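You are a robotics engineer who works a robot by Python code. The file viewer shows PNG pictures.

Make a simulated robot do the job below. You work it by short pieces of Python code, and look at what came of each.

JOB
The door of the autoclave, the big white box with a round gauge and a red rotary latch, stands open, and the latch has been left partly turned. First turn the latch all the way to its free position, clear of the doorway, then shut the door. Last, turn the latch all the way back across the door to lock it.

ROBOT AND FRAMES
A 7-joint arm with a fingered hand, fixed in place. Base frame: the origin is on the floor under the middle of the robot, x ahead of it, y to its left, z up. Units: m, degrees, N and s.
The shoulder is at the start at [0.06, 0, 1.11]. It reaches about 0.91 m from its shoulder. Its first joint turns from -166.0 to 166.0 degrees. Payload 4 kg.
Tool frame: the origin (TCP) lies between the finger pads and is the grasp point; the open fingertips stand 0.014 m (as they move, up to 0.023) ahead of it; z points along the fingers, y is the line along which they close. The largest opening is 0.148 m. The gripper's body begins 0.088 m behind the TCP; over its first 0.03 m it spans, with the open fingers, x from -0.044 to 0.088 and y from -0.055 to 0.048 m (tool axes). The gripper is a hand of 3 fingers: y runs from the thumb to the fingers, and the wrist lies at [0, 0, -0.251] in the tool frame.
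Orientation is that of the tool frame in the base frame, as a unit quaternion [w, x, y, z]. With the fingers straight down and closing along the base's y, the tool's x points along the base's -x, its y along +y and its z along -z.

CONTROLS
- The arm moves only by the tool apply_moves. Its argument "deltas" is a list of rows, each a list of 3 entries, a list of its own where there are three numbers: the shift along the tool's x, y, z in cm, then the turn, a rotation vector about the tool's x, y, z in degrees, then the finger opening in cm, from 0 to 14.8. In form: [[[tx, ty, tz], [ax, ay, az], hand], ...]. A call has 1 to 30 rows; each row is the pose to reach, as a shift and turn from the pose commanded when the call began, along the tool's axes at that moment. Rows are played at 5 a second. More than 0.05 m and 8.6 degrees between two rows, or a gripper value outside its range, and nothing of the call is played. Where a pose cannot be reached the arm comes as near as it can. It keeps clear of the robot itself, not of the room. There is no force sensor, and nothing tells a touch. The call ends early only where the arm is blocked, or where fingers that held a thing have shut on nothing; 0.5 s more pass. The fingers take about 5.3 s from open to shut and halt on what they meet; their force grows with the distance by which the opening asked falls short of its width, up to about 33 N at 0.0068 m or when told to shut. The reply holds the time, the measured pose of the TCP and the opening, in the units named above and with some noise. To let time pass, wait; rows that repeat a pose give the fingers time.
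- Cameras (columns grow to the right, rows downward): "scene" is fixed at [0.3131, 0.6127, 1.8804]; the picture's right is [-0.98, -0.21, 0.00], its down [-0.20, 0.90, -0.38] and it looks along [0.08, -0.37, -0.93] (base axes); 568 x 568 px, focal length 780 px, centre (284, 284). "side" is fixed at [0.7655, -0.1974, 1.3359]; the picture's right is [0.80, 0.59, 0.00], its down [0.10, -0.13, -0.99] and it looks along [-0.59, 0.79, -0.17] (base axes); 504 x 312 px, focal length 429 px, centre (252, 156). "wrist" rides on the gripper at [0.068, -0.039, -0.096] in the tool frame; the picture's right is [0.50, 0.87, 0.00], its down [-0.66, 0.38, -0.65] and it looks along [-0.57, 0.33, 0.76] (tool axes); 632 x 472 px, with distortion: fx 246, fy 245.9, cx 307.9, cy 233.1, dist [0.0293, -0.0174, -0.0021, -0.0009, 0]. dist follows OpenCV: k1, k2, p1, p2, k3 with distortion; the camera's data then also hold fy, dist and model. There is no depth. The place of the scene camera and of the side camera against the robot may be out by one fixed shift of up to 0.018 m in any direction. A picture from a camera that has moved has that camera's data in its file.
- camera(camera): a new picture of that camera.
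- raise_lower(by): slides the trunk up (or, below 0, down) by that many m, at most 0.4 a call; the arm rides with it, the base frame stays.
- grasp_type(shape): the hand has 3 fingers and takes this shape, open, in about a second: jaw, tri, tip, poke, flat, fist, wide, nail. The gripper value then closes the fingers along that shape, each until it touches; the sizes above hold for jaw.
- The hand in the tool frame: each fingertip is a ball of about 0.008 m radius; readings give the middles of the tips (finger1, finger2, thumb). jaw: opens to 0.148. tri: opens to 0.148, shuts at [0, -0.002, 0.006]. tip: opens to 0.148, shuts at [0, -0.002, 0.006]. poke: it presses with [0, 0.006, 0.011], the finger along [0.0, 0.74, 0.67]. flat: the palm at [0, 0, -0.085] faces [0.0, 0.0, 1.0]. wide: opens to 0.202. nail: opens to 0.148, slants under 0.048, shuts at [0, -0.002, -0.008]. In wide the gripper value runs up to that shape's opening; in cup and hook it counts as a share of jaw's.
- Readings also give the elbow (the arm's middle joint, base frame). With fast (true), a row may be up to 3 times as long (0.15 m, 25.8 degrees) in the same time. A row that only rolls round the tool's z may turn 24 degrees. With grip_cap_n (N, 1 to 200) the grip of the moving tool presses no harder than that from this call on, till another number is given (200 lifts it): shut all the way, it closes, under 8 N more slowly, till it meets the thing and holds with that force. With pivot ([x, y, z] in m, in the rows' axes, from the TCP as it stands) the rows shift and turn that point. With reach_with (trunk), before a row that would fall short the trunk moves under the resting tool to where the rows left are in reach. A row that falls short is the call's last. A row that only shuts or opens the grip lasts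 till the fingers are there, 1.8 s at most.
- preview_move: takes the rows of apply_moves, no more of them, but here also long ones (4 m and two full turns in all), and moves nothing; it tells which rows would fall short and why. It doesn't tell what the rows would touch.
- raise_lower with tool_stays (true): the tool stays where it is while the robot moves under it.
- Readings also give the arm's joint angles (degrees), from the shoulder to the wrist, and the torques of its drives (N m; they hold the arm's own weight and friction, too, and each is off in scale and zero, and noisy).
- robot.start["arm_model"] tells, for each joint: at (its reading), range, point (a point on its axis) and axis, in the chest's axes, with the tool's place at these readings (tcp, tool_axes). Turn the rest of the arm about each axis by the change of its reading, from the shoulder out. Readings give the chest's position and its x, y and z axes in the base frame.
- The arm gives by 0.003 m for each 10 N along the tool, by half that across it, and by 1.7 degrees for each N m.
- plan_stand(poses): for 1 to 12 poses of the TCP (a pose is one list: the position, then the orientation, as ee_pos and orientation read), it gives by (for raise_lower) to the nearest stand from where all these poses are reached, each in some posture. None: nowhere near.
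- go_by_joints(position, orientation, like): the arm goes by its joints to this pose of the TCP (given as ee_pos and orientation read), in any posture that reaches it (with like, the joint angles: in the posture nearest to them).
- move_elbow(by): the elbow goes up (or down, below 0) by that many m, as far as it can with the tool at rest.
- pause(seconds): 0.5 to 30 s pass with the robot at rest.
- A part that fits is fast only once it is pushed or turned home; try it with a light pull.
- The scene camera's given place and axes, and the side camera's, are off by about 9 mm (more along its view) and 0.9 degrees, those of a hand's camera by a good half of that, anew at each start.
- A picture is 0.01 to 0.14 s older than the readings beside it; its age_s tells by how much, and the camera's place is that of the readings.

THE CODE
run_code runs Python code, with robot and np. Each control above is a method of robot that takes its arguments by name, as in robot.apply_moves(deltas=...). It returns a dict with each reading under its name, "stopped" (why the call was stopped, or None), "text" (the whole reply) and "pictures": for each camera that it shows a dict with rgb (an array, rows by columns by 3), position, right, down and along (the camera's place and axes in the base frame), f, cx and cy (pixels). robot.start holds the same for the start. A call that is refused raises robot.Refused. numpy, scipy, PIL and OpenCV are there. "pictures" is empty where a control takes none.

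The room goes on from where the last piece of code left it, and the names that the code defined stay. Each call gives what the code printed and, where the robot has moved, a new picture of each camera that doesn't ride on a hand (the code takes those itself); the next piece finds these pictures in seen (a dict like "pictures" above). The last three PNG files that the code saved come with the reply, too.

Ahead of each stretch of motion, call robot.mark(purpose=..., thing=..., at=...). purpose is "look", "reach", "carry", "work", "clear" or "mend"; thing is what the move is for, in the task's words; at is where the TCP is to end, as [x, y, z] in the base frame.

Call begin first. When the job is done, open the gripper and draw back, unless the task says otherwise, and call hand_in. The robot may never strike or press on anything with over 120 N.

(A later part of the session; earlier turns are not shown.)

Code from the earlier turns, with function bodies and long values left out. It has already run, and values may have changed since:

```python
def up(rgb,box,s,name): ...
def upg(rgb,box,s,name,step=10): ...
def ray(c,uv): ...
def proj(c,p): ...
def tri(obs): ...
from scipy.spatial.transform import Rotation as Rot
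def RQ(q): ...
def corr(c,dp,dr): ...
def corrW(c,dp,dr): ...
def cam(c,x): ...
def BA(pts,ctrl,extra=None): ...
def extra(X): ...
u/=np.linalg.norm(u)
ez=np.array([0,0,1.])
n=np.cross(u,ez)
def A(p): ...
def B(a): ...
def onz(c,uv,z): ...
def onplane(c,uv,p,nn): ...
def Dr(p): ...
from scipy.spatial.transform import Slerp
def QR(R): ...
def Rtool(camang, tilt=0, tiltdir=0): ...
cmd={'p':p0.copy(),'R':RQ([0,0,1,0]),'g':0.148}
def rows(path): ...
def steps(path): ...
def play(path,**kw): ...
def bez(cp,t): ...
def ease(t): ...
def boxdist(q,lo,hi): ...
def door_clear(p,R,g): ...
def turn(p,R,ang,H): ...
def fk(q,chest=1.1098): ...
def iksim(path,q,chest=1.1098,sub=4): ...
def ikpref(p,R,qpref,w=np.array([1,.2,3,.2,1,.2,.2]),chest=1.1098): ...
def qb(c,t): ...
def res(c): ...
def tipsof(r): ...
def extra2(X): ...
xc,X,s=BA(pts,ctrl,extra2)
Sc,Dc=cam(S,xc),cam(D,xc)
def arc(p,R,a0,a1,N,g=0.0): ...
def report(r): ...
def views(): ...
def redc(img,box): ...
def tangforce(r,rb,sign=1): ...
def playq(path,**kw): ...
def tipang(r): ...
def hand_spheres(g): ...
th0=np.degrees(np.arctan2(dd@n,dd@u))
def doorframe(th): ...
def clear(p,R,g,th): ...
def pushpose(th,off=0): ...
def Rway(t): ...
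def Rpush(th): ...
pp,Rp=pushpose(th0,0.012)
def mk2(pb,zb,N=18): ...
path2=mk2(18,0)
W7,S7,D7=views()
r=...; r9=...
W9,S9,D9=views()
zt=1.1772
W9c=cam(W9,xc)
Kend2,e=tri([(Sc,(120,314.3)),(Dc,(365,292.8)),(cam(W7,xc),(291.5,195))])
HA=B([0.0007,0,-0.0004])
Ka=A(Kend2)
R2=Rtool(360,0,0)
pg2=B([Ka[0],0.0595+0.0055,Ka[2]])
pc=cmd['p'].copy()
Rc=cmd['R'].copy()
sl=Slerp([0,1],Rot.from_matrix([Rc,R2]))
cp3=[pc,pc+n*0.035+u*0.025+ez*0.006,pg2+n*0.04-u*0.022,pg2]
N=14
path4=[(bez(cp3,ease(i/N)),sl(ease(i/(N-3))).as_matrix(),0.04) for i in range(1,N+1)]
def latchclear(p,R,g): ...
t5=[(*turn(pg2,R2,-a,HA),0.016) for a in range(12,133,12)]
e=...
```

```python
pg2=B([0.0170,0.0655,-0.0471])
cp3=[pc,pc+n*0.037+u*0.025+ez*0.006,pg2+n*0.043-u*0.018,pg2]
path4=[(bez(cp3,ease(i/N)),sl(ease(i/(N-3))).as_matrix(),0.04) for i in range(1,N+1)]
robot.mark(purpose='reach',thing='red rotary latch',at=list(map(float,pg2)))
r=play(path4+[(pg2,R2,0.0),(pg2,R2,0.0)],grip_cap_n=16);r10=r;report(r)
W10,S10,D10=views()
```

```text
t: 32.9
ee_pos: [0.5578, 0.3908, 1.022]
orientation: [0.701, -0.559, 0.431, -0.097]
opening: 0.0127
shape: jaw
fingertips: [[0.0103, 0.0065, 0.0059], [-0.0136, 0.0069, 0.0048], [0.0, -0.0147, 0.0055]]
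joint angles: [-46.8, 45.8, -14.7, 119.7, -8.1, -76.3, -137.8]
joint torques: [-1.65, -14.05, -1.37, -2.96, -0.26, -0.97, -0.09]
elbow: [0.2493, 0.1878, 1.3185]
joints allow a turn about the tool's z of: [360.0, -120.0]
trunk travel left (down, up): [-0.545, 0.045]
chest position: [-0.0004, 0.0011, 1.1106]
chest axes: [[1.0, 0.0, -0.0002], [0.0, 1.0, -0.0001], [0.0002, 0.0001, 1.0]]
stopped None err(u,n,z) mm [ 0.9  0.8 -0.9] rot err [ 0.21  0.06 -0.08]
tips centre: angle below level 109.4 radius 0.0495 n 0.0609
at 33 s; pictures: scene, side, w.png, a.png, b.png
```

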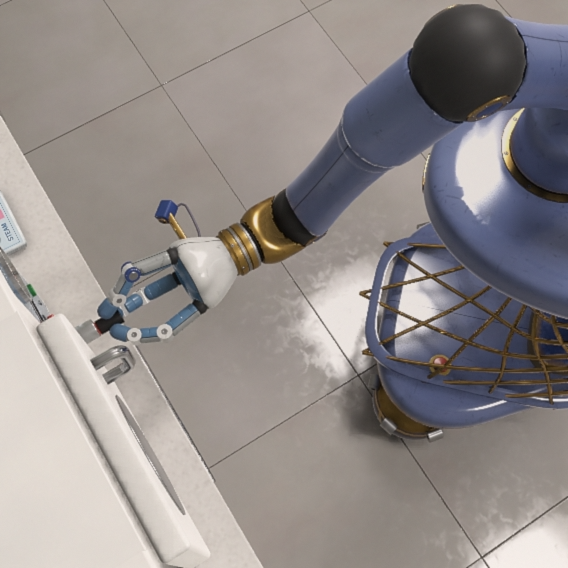

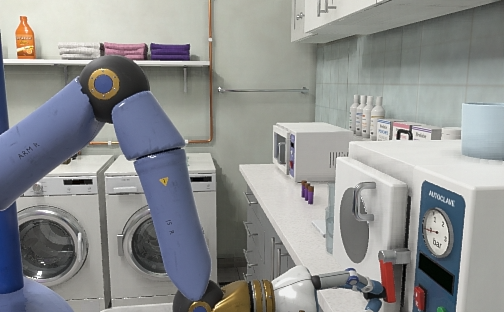

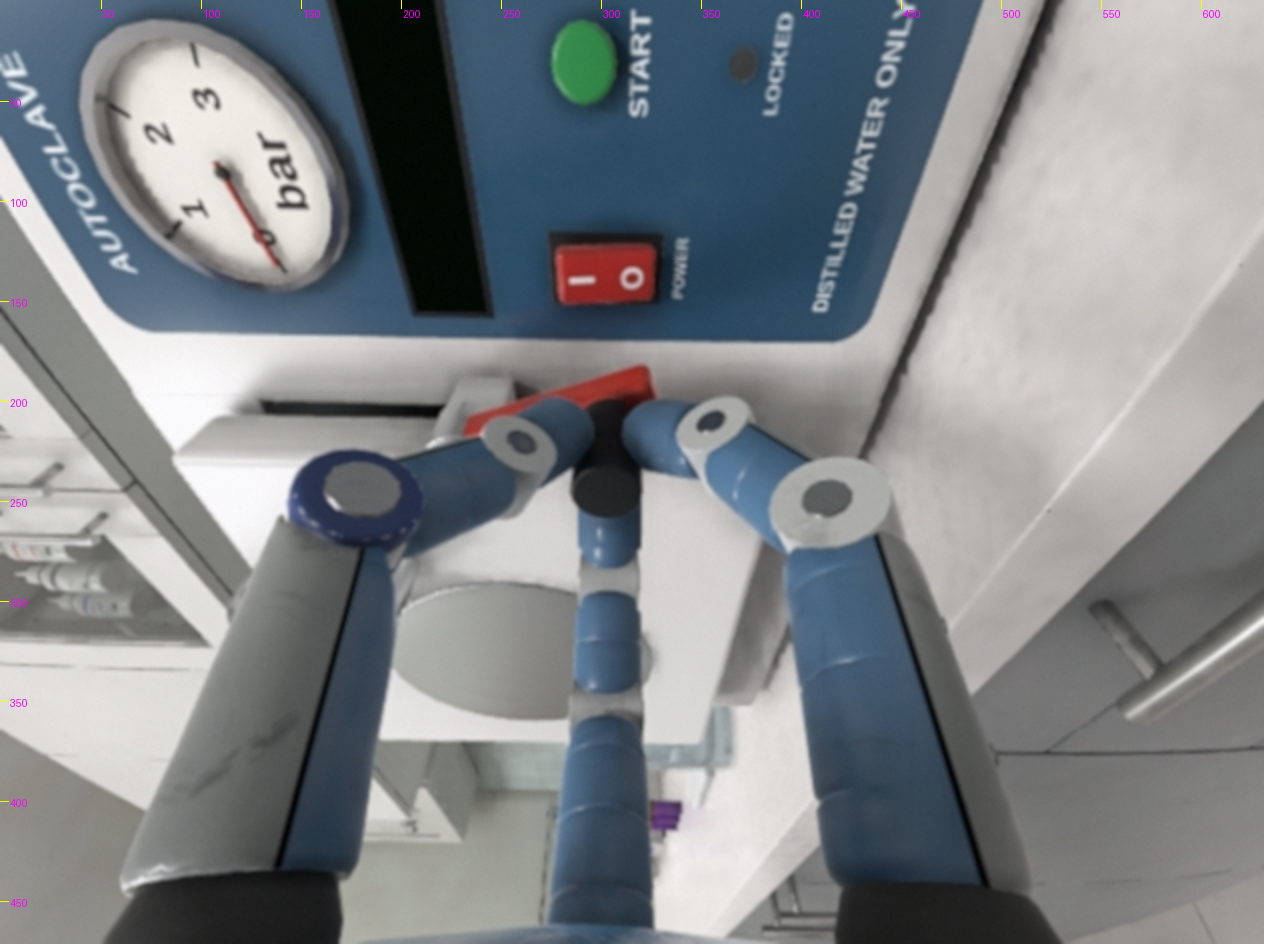

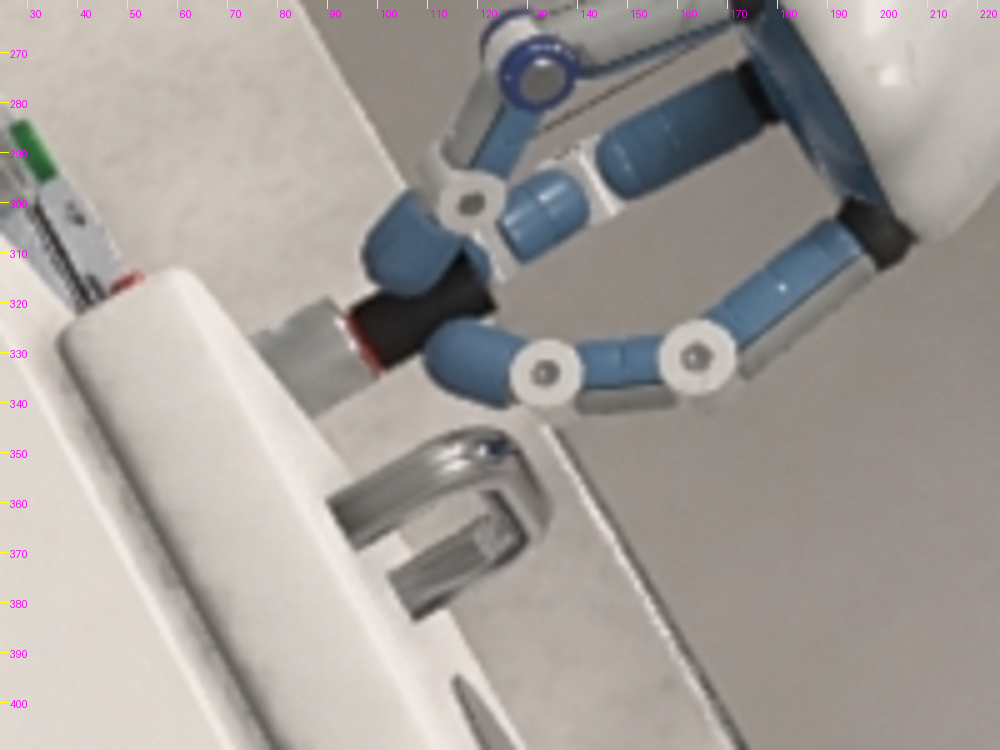

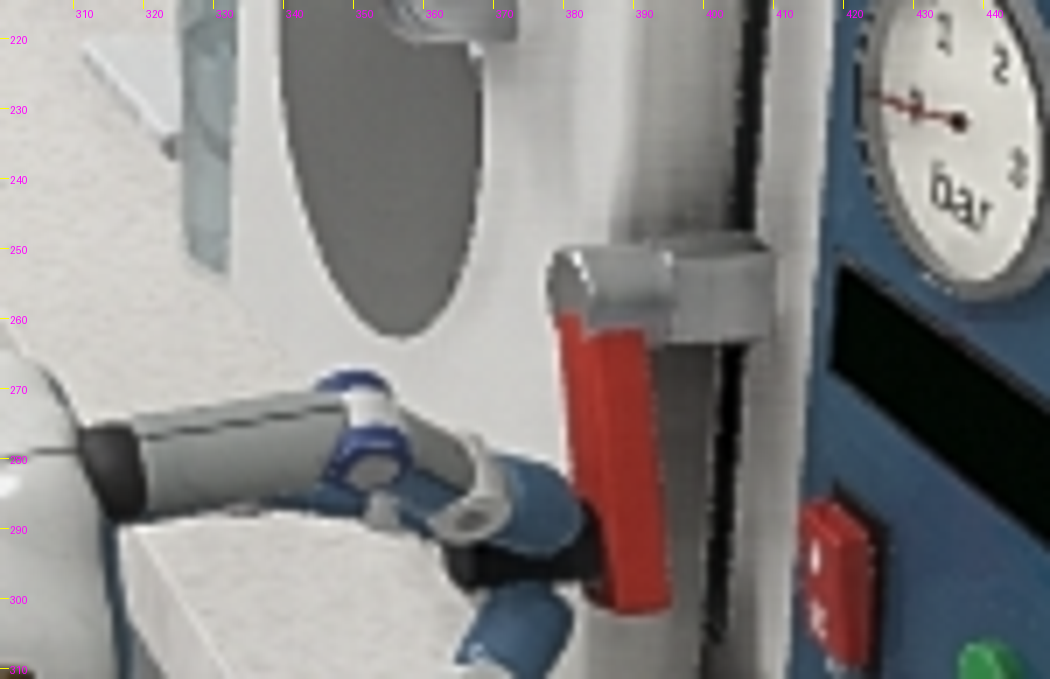

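```python
a_start=109.2
robot.mark(purpose='work',thing='red rotary latch',at=list(map(float,turn(pg2,R2,-110,HA)[0])))
path=arc(pg2,R2,0,-96,19);print(steps(path))
r=play(path);r11=r;report(r)
lag=tipang(r)-(a_start-96);print('lag',lag)
if lag<3.5 and r['stopped'] is None:
    r=play(arc(pg2,R2,-96,-115,6));r12=r;report(r)
    print('lag',tipang(r)-(a_start-115),'F',tangforce(r12,r11,-1))
W12,S12,D12=views()
```

```text
(np.float64(0.00653203776030858), np.float64(7.571949263741059))
t: 36.9
ee_pos: [0.5113, 0.4387, 1.0586]
orientation: [0.54, -0.055, 0.705, 0.458]
opening: 0.0126
shape: jaw
fingertips: [[0.0108, 0.0079, 0.0063], [-0.0136, 0.0069, 0.0048], [-0.0005, -0.0131, 0.0062]]
joint angles: [-28.2, 39.8, 18.1, 122.5, -2.6, -70.6, -64.8]
joint torques: [0.69, -16.67, 0.8, -5.18, 0.06, -2.14, -0.02]
elbow: [0.2653, 0.1233, 1.3455]
joints allow a turn about the tool's z of: [340.0, -230.0]
trunk travel left (down, up): [-0.545, 0.045]
chest position: [-0.0005, 0.0014, 1.1109]
chest axes: [[1.0, -0.0001, -0.0001], [0.0001, 1.0, -0.0004], [0.0001, 0.0004, 1.0]]
stopped None err(u,n,z) mm [-1.4  0.2  0.3] rot err [-0.14  0.01  0.01]
tips centre: angle below level 11.2 radius 0.0504 n 0.0600
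lag -1.9714661641327353
t: 38.6
ee_pos: [0.5102, 0.4391, 1.0719]
orientation: [0.454, 0.061, 0.708, 0.537]
opening: 0.0121
shape: jaw
fingertips: [[0.013, 0.0042, 0.0063], [-0.0105, 0.0057, 0.0046], [-0.0006, -0.0152, 0.0061]]
joint angles: [-23.3, 38.2, 23.9, 123.0, -2.2, -67.6, -49.0]
joint torques: [1.85, -20.0, 1.06, -8.85, -0.08, -3.87, -0.04]
elbow: [0.2676, 0.1073, 1.3552]
joints allow a turn about the tool's z of: [320.0, -250.0]
trunk travel left (down, up): [-0.545, 0.045]
chest position: [0.0011, 0.0013, 1.1102]
chest axes: [[1.0, 0.0001, -0.0002], [-0.0001, 1.0, -0.0008], [0.0002, 0.0008, 1.0]]
stopped None err(u,n,z) mm [-1.4  0.8 -2.7] rot err [ 0.37  0.52 -0.12]
tips centre: angle below level -0.4 radius 0.0502 n 0.0606
lag 5.3539530944980385 F 6.992580195898425
at 39 s; pictures: scene, side, w.png, a.png, b.png
```

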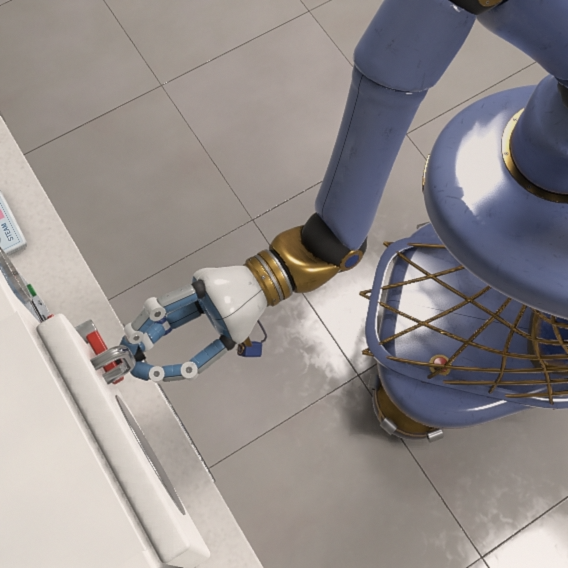

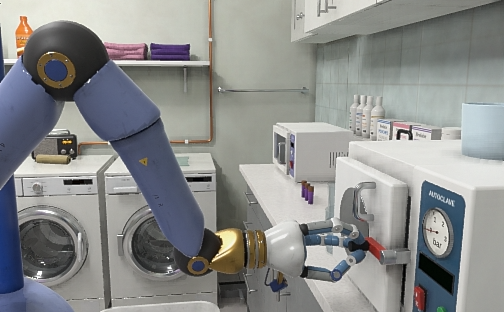

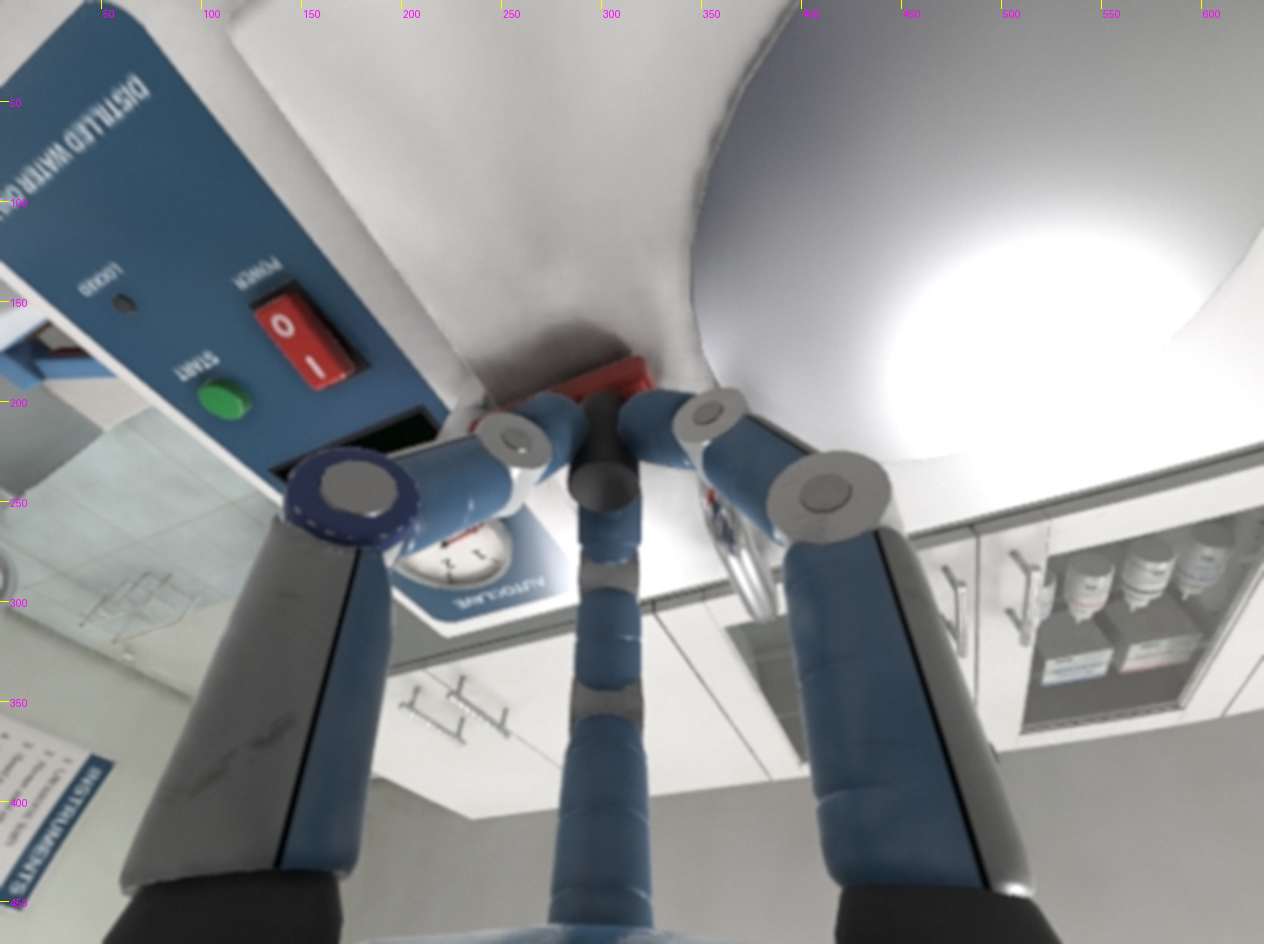

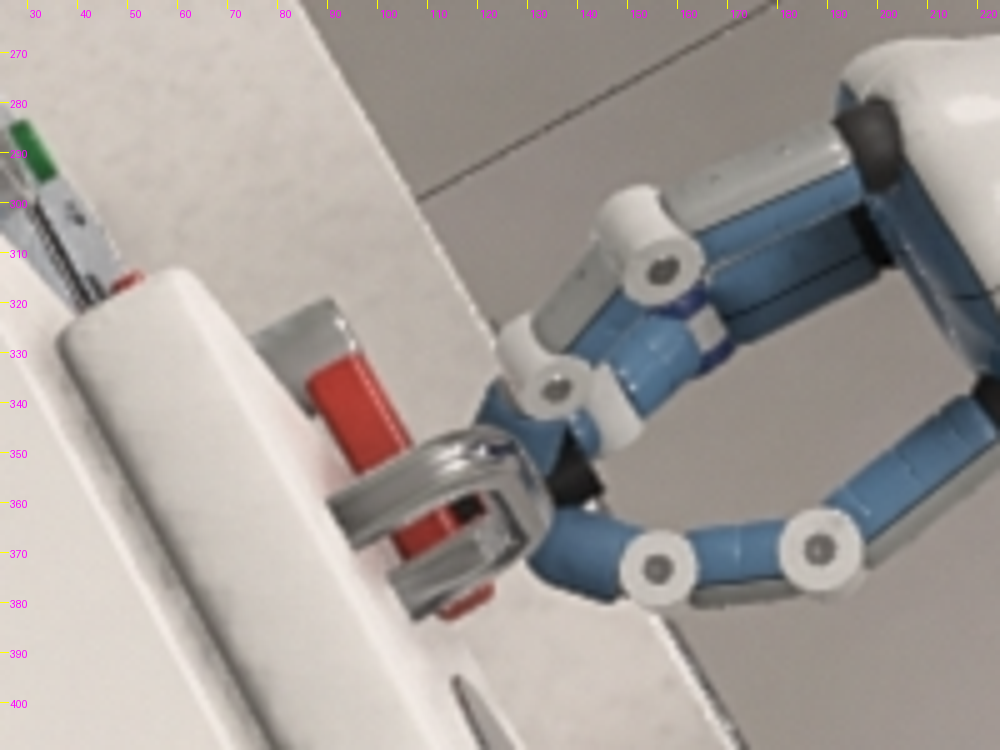

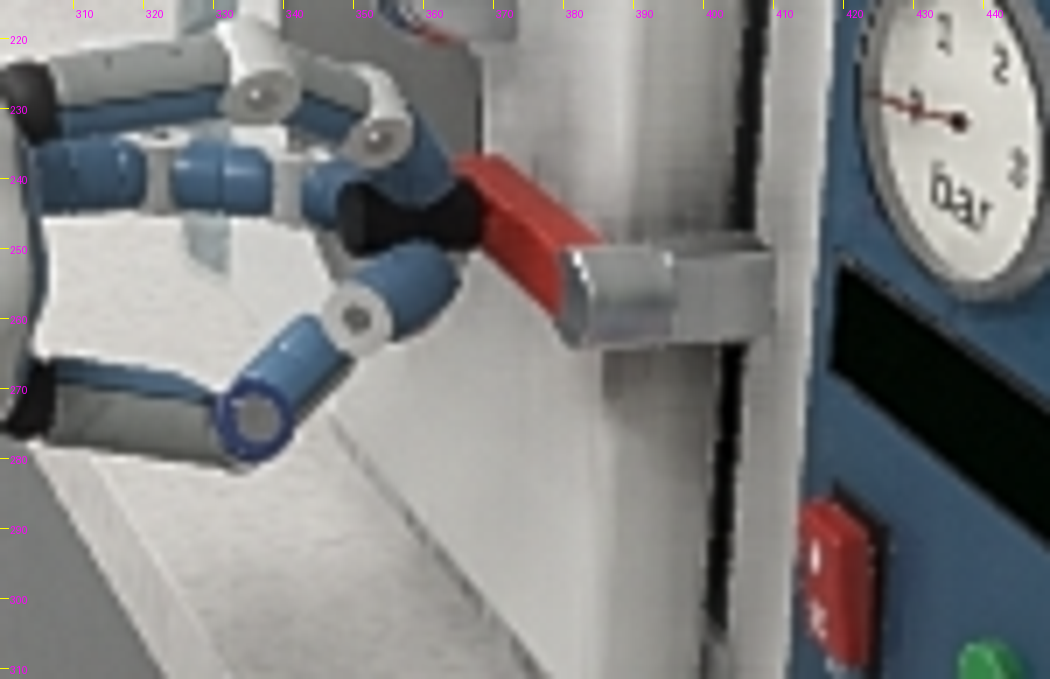

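```python
pc=cmd['p'].copy();Rc=cmd['R'].copy()
pcen=B([-0.0493,0.0655,0.0005])
pout=pcen+n*0.125
path=[(pc+(pcen-pc)*i/3,Rc,0.034) for i in range(1,4)]
N=20
for i in range(1,N+1):
    t=i/N; s_=ease(t**0.75)
    path.append((pcen+(pout-pcen)*s_,Rc,min(0.148,0.034+0.0064*max(0,i-2))))
print([ (round(A(p)[1],3),round(g,3),clear(p,R,g,0)[1]) for p,R,g in path])
pv=robot.preview_move(deltas=rows(path))['text'];print(pv)
if pv.startswith('every row'):
    robot.mark(purpose='clear',thing='red rotary latch',at=list(map(float,pout)))
    r=play(path);r13=r
W13,S13,D13=views()
```

```text
[(np.float64(0.066), 0.034, np.float64(0.012)), (np.float64(0.065), 0.034, np.float64(0.013)), (np.float64(0.066), 0.034, np.float64(0.015)), (np.float64(0.069), 0.034, np.float64(0.015)), (np.float64(0.076), 0.034, np.float64(0.015)), (np.float64(0.084), 0.04, np.float64(0.018)), (np.float64(0.092), 0.047, np.float64(0.022)), (np.float64(0.101), 0.053, np.float64(0.029)), (np.float64(0.11), 0.06, np.float64(0.037)), (np.float64(0.12), 0.066, np.float64(0.045)), (np.float64(0.129), 0.072, np.float64(0.054)), (np.float64(0.137), 0.079, np.float64(0.063)), (np.float64(0.146), 0.085, np.float64(0.071)), (np.float64(0.153), 0.092, np.float64(0.079)), (np.float64(0.161), 0.098, np.float64(0.087)), (np.float64(0.167), 0.104, np.float64(0.094)), (np.float64(0.173), 0.111, np.float64(0.1)), (np.float64(0.178), 0.117, np.float64(0.105)), (np.float64(0.183), 0.124, np.float64(0.11)), (np.float64(0.186), 0.13, np.float64(0.113)), (np.float64(0.188), 0.136, np.float64(0.116)), (np.float64(0.19), 0.143, np.float64(0.118)), (np.float64(0.191), 0.148, np.float64(0.119))]
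every row is in reach
fingertips at the last pose, as now bent (base frame): [[0.417, 0.365, 1.066], [0.429, 0.351, 1.082], [0.432, 0.35, 1.058]]
t: 43.5
ee_pos: [0.4243, 0.3533, 1.071]
orientation: [0.457, 0.061, 0.705, 0.539]
opening: 0.1378
shape: jaw
fingertips: [[0.0692, 0.0405, 0.0065], [-0.0678, 0.0407, 0.0064], [0.0, -0.0789, 0.0057]]
joint angles: [-20.7, 30.6, 24.0, 146.7, -3.0, -84.4, -47.0]
joint torques: [-0.81, -10.89, 0.8, -2.31, -0.24, -1.2, -0.07]
elbow: [0.2424, 0.0869, 1.3822]
out of reach, approached as far as the arm can: row 22 (row 22: joint 4 at its end (1 is at the shoulder); short by 0.003 m and 0.0 degrees)
joints allow a turn about the tool's z of: [320.0, -200.0]
trunk travel left (down, up): [-0.545, 0.045]
chest position: [0.0006, 0.0001, 1.1101]
chest axes: [[1.0, 0.0, 0.0], [0.0, 1.0, -0.0001], [0.0, 0.0001, 1.0]]
stopped None err(u,n,z) mm [ 0.  -2.8  0.5] rot err [-0.    0.14 -0.18]
at 43 s; pictures: scene, side, w.png, a.png, b.png
```

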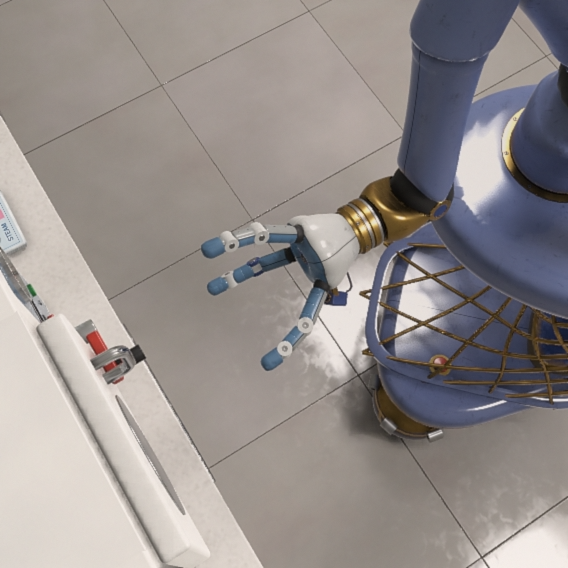

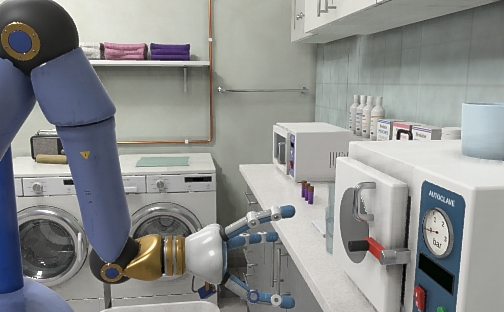

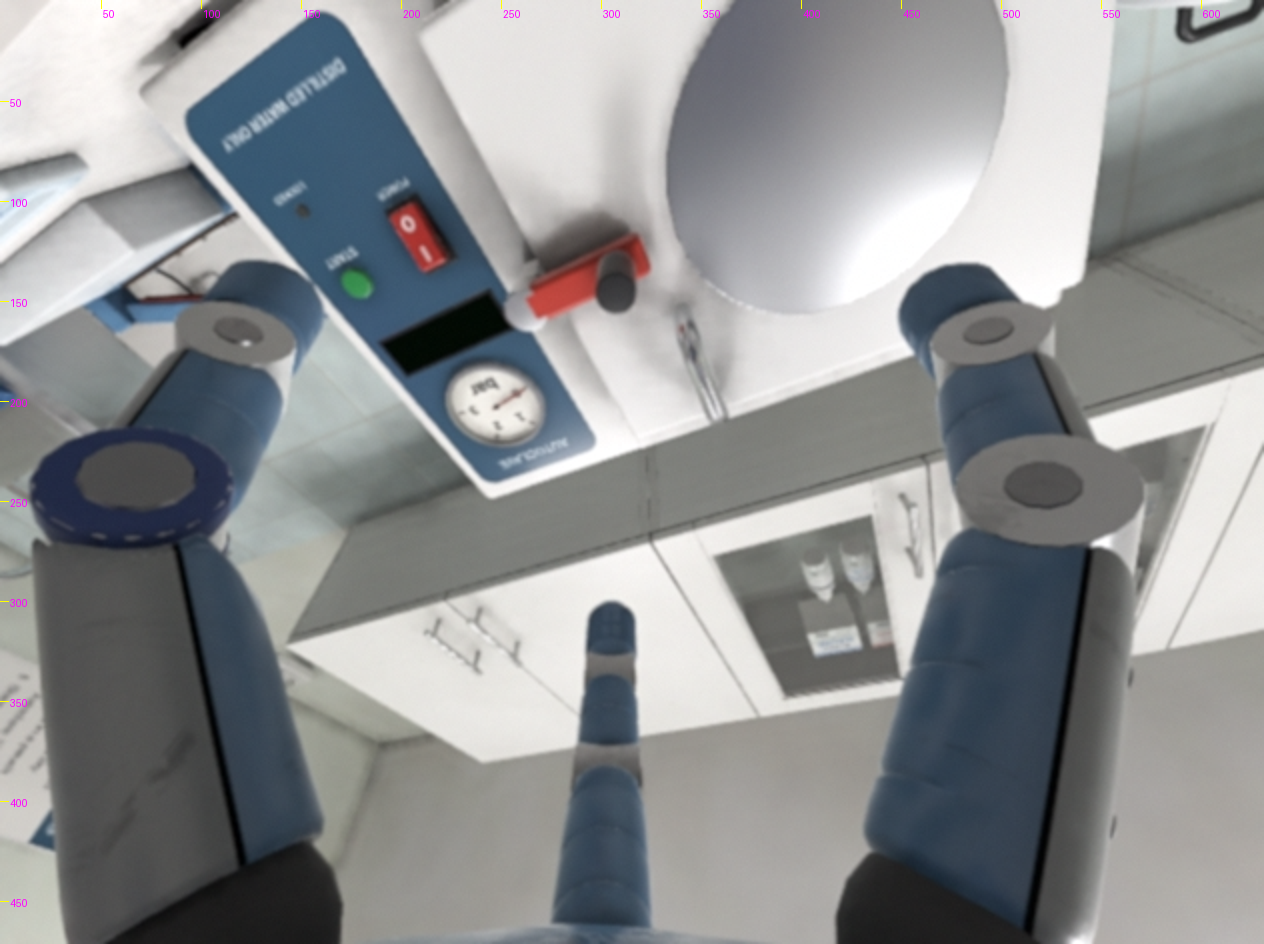

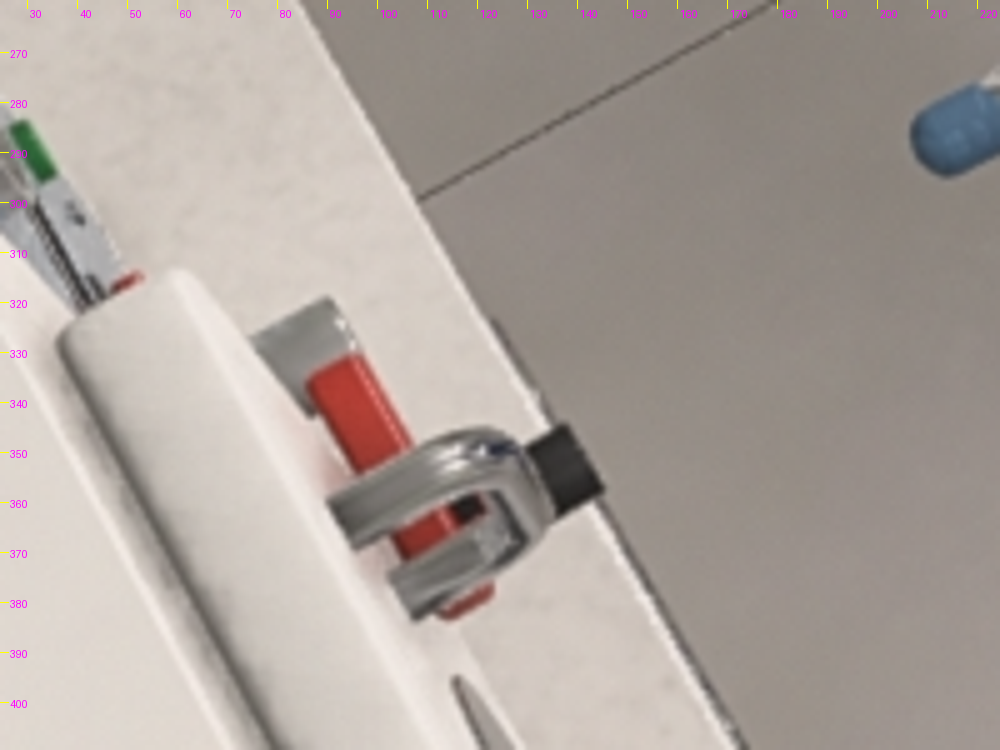

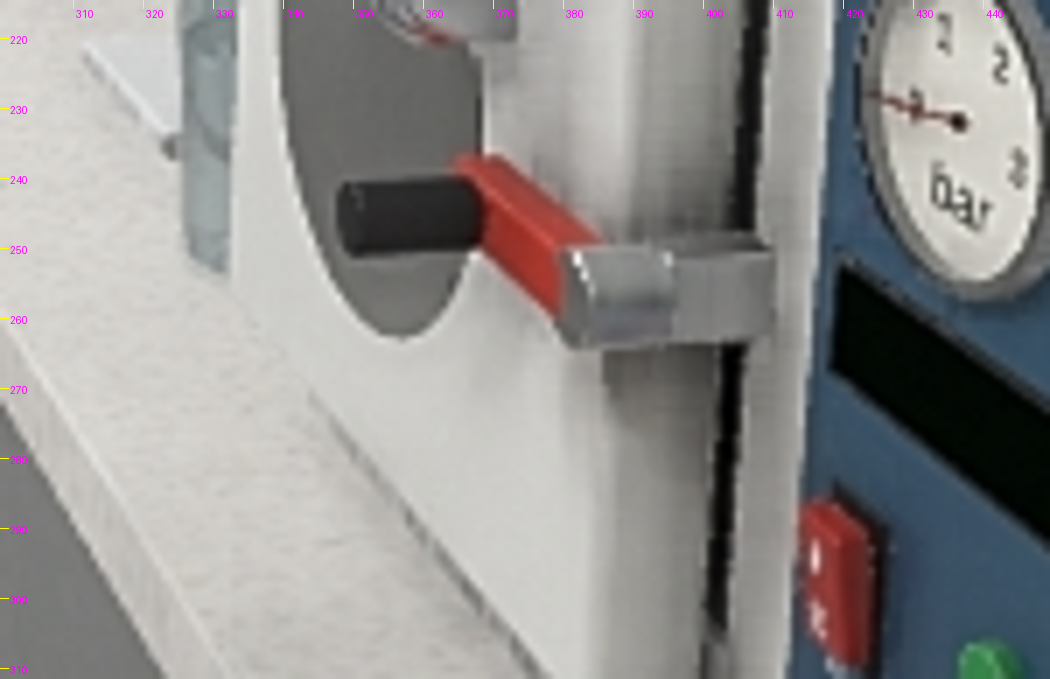

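```python
Kf,e=tri([(Sc,(141.3,350.5)),(Dc,(349.7,245.7)),(cam(W13,xc),(307.8,145.5))]);a=Kf-HA
print(A(Kf),e,'angle below level',np.degrees(np.arctan2(-a[2],-(a@u))))
Dn=robot.camera(camera='side')['pictures']['side']
for s_ in(D12,D13,Dn): print(redc(s_['rgb'],(360,230,395,265)))
```

```text
[-0.0497  0.0737  0.0002] [array([0.2, 0.2]), array([-0.1, -0.5]), array([-0.9, -0.4])] angle below level -0.7204104803368637
(np.float64(225.8), np.float64(374.59949808089755), np.float64(246.97047534691467))
(np.float64(240.56666666666666), np.float64(374.38492448385756), np.float64(247.06041291395317))
(np.float64(240.7), np.float64(374.3970364215483), np.float64(247.06037944882982))
at 43 s; pictures: none, as the robot has not moved
```

Request:
hand_in()

```text
Handed in.
```

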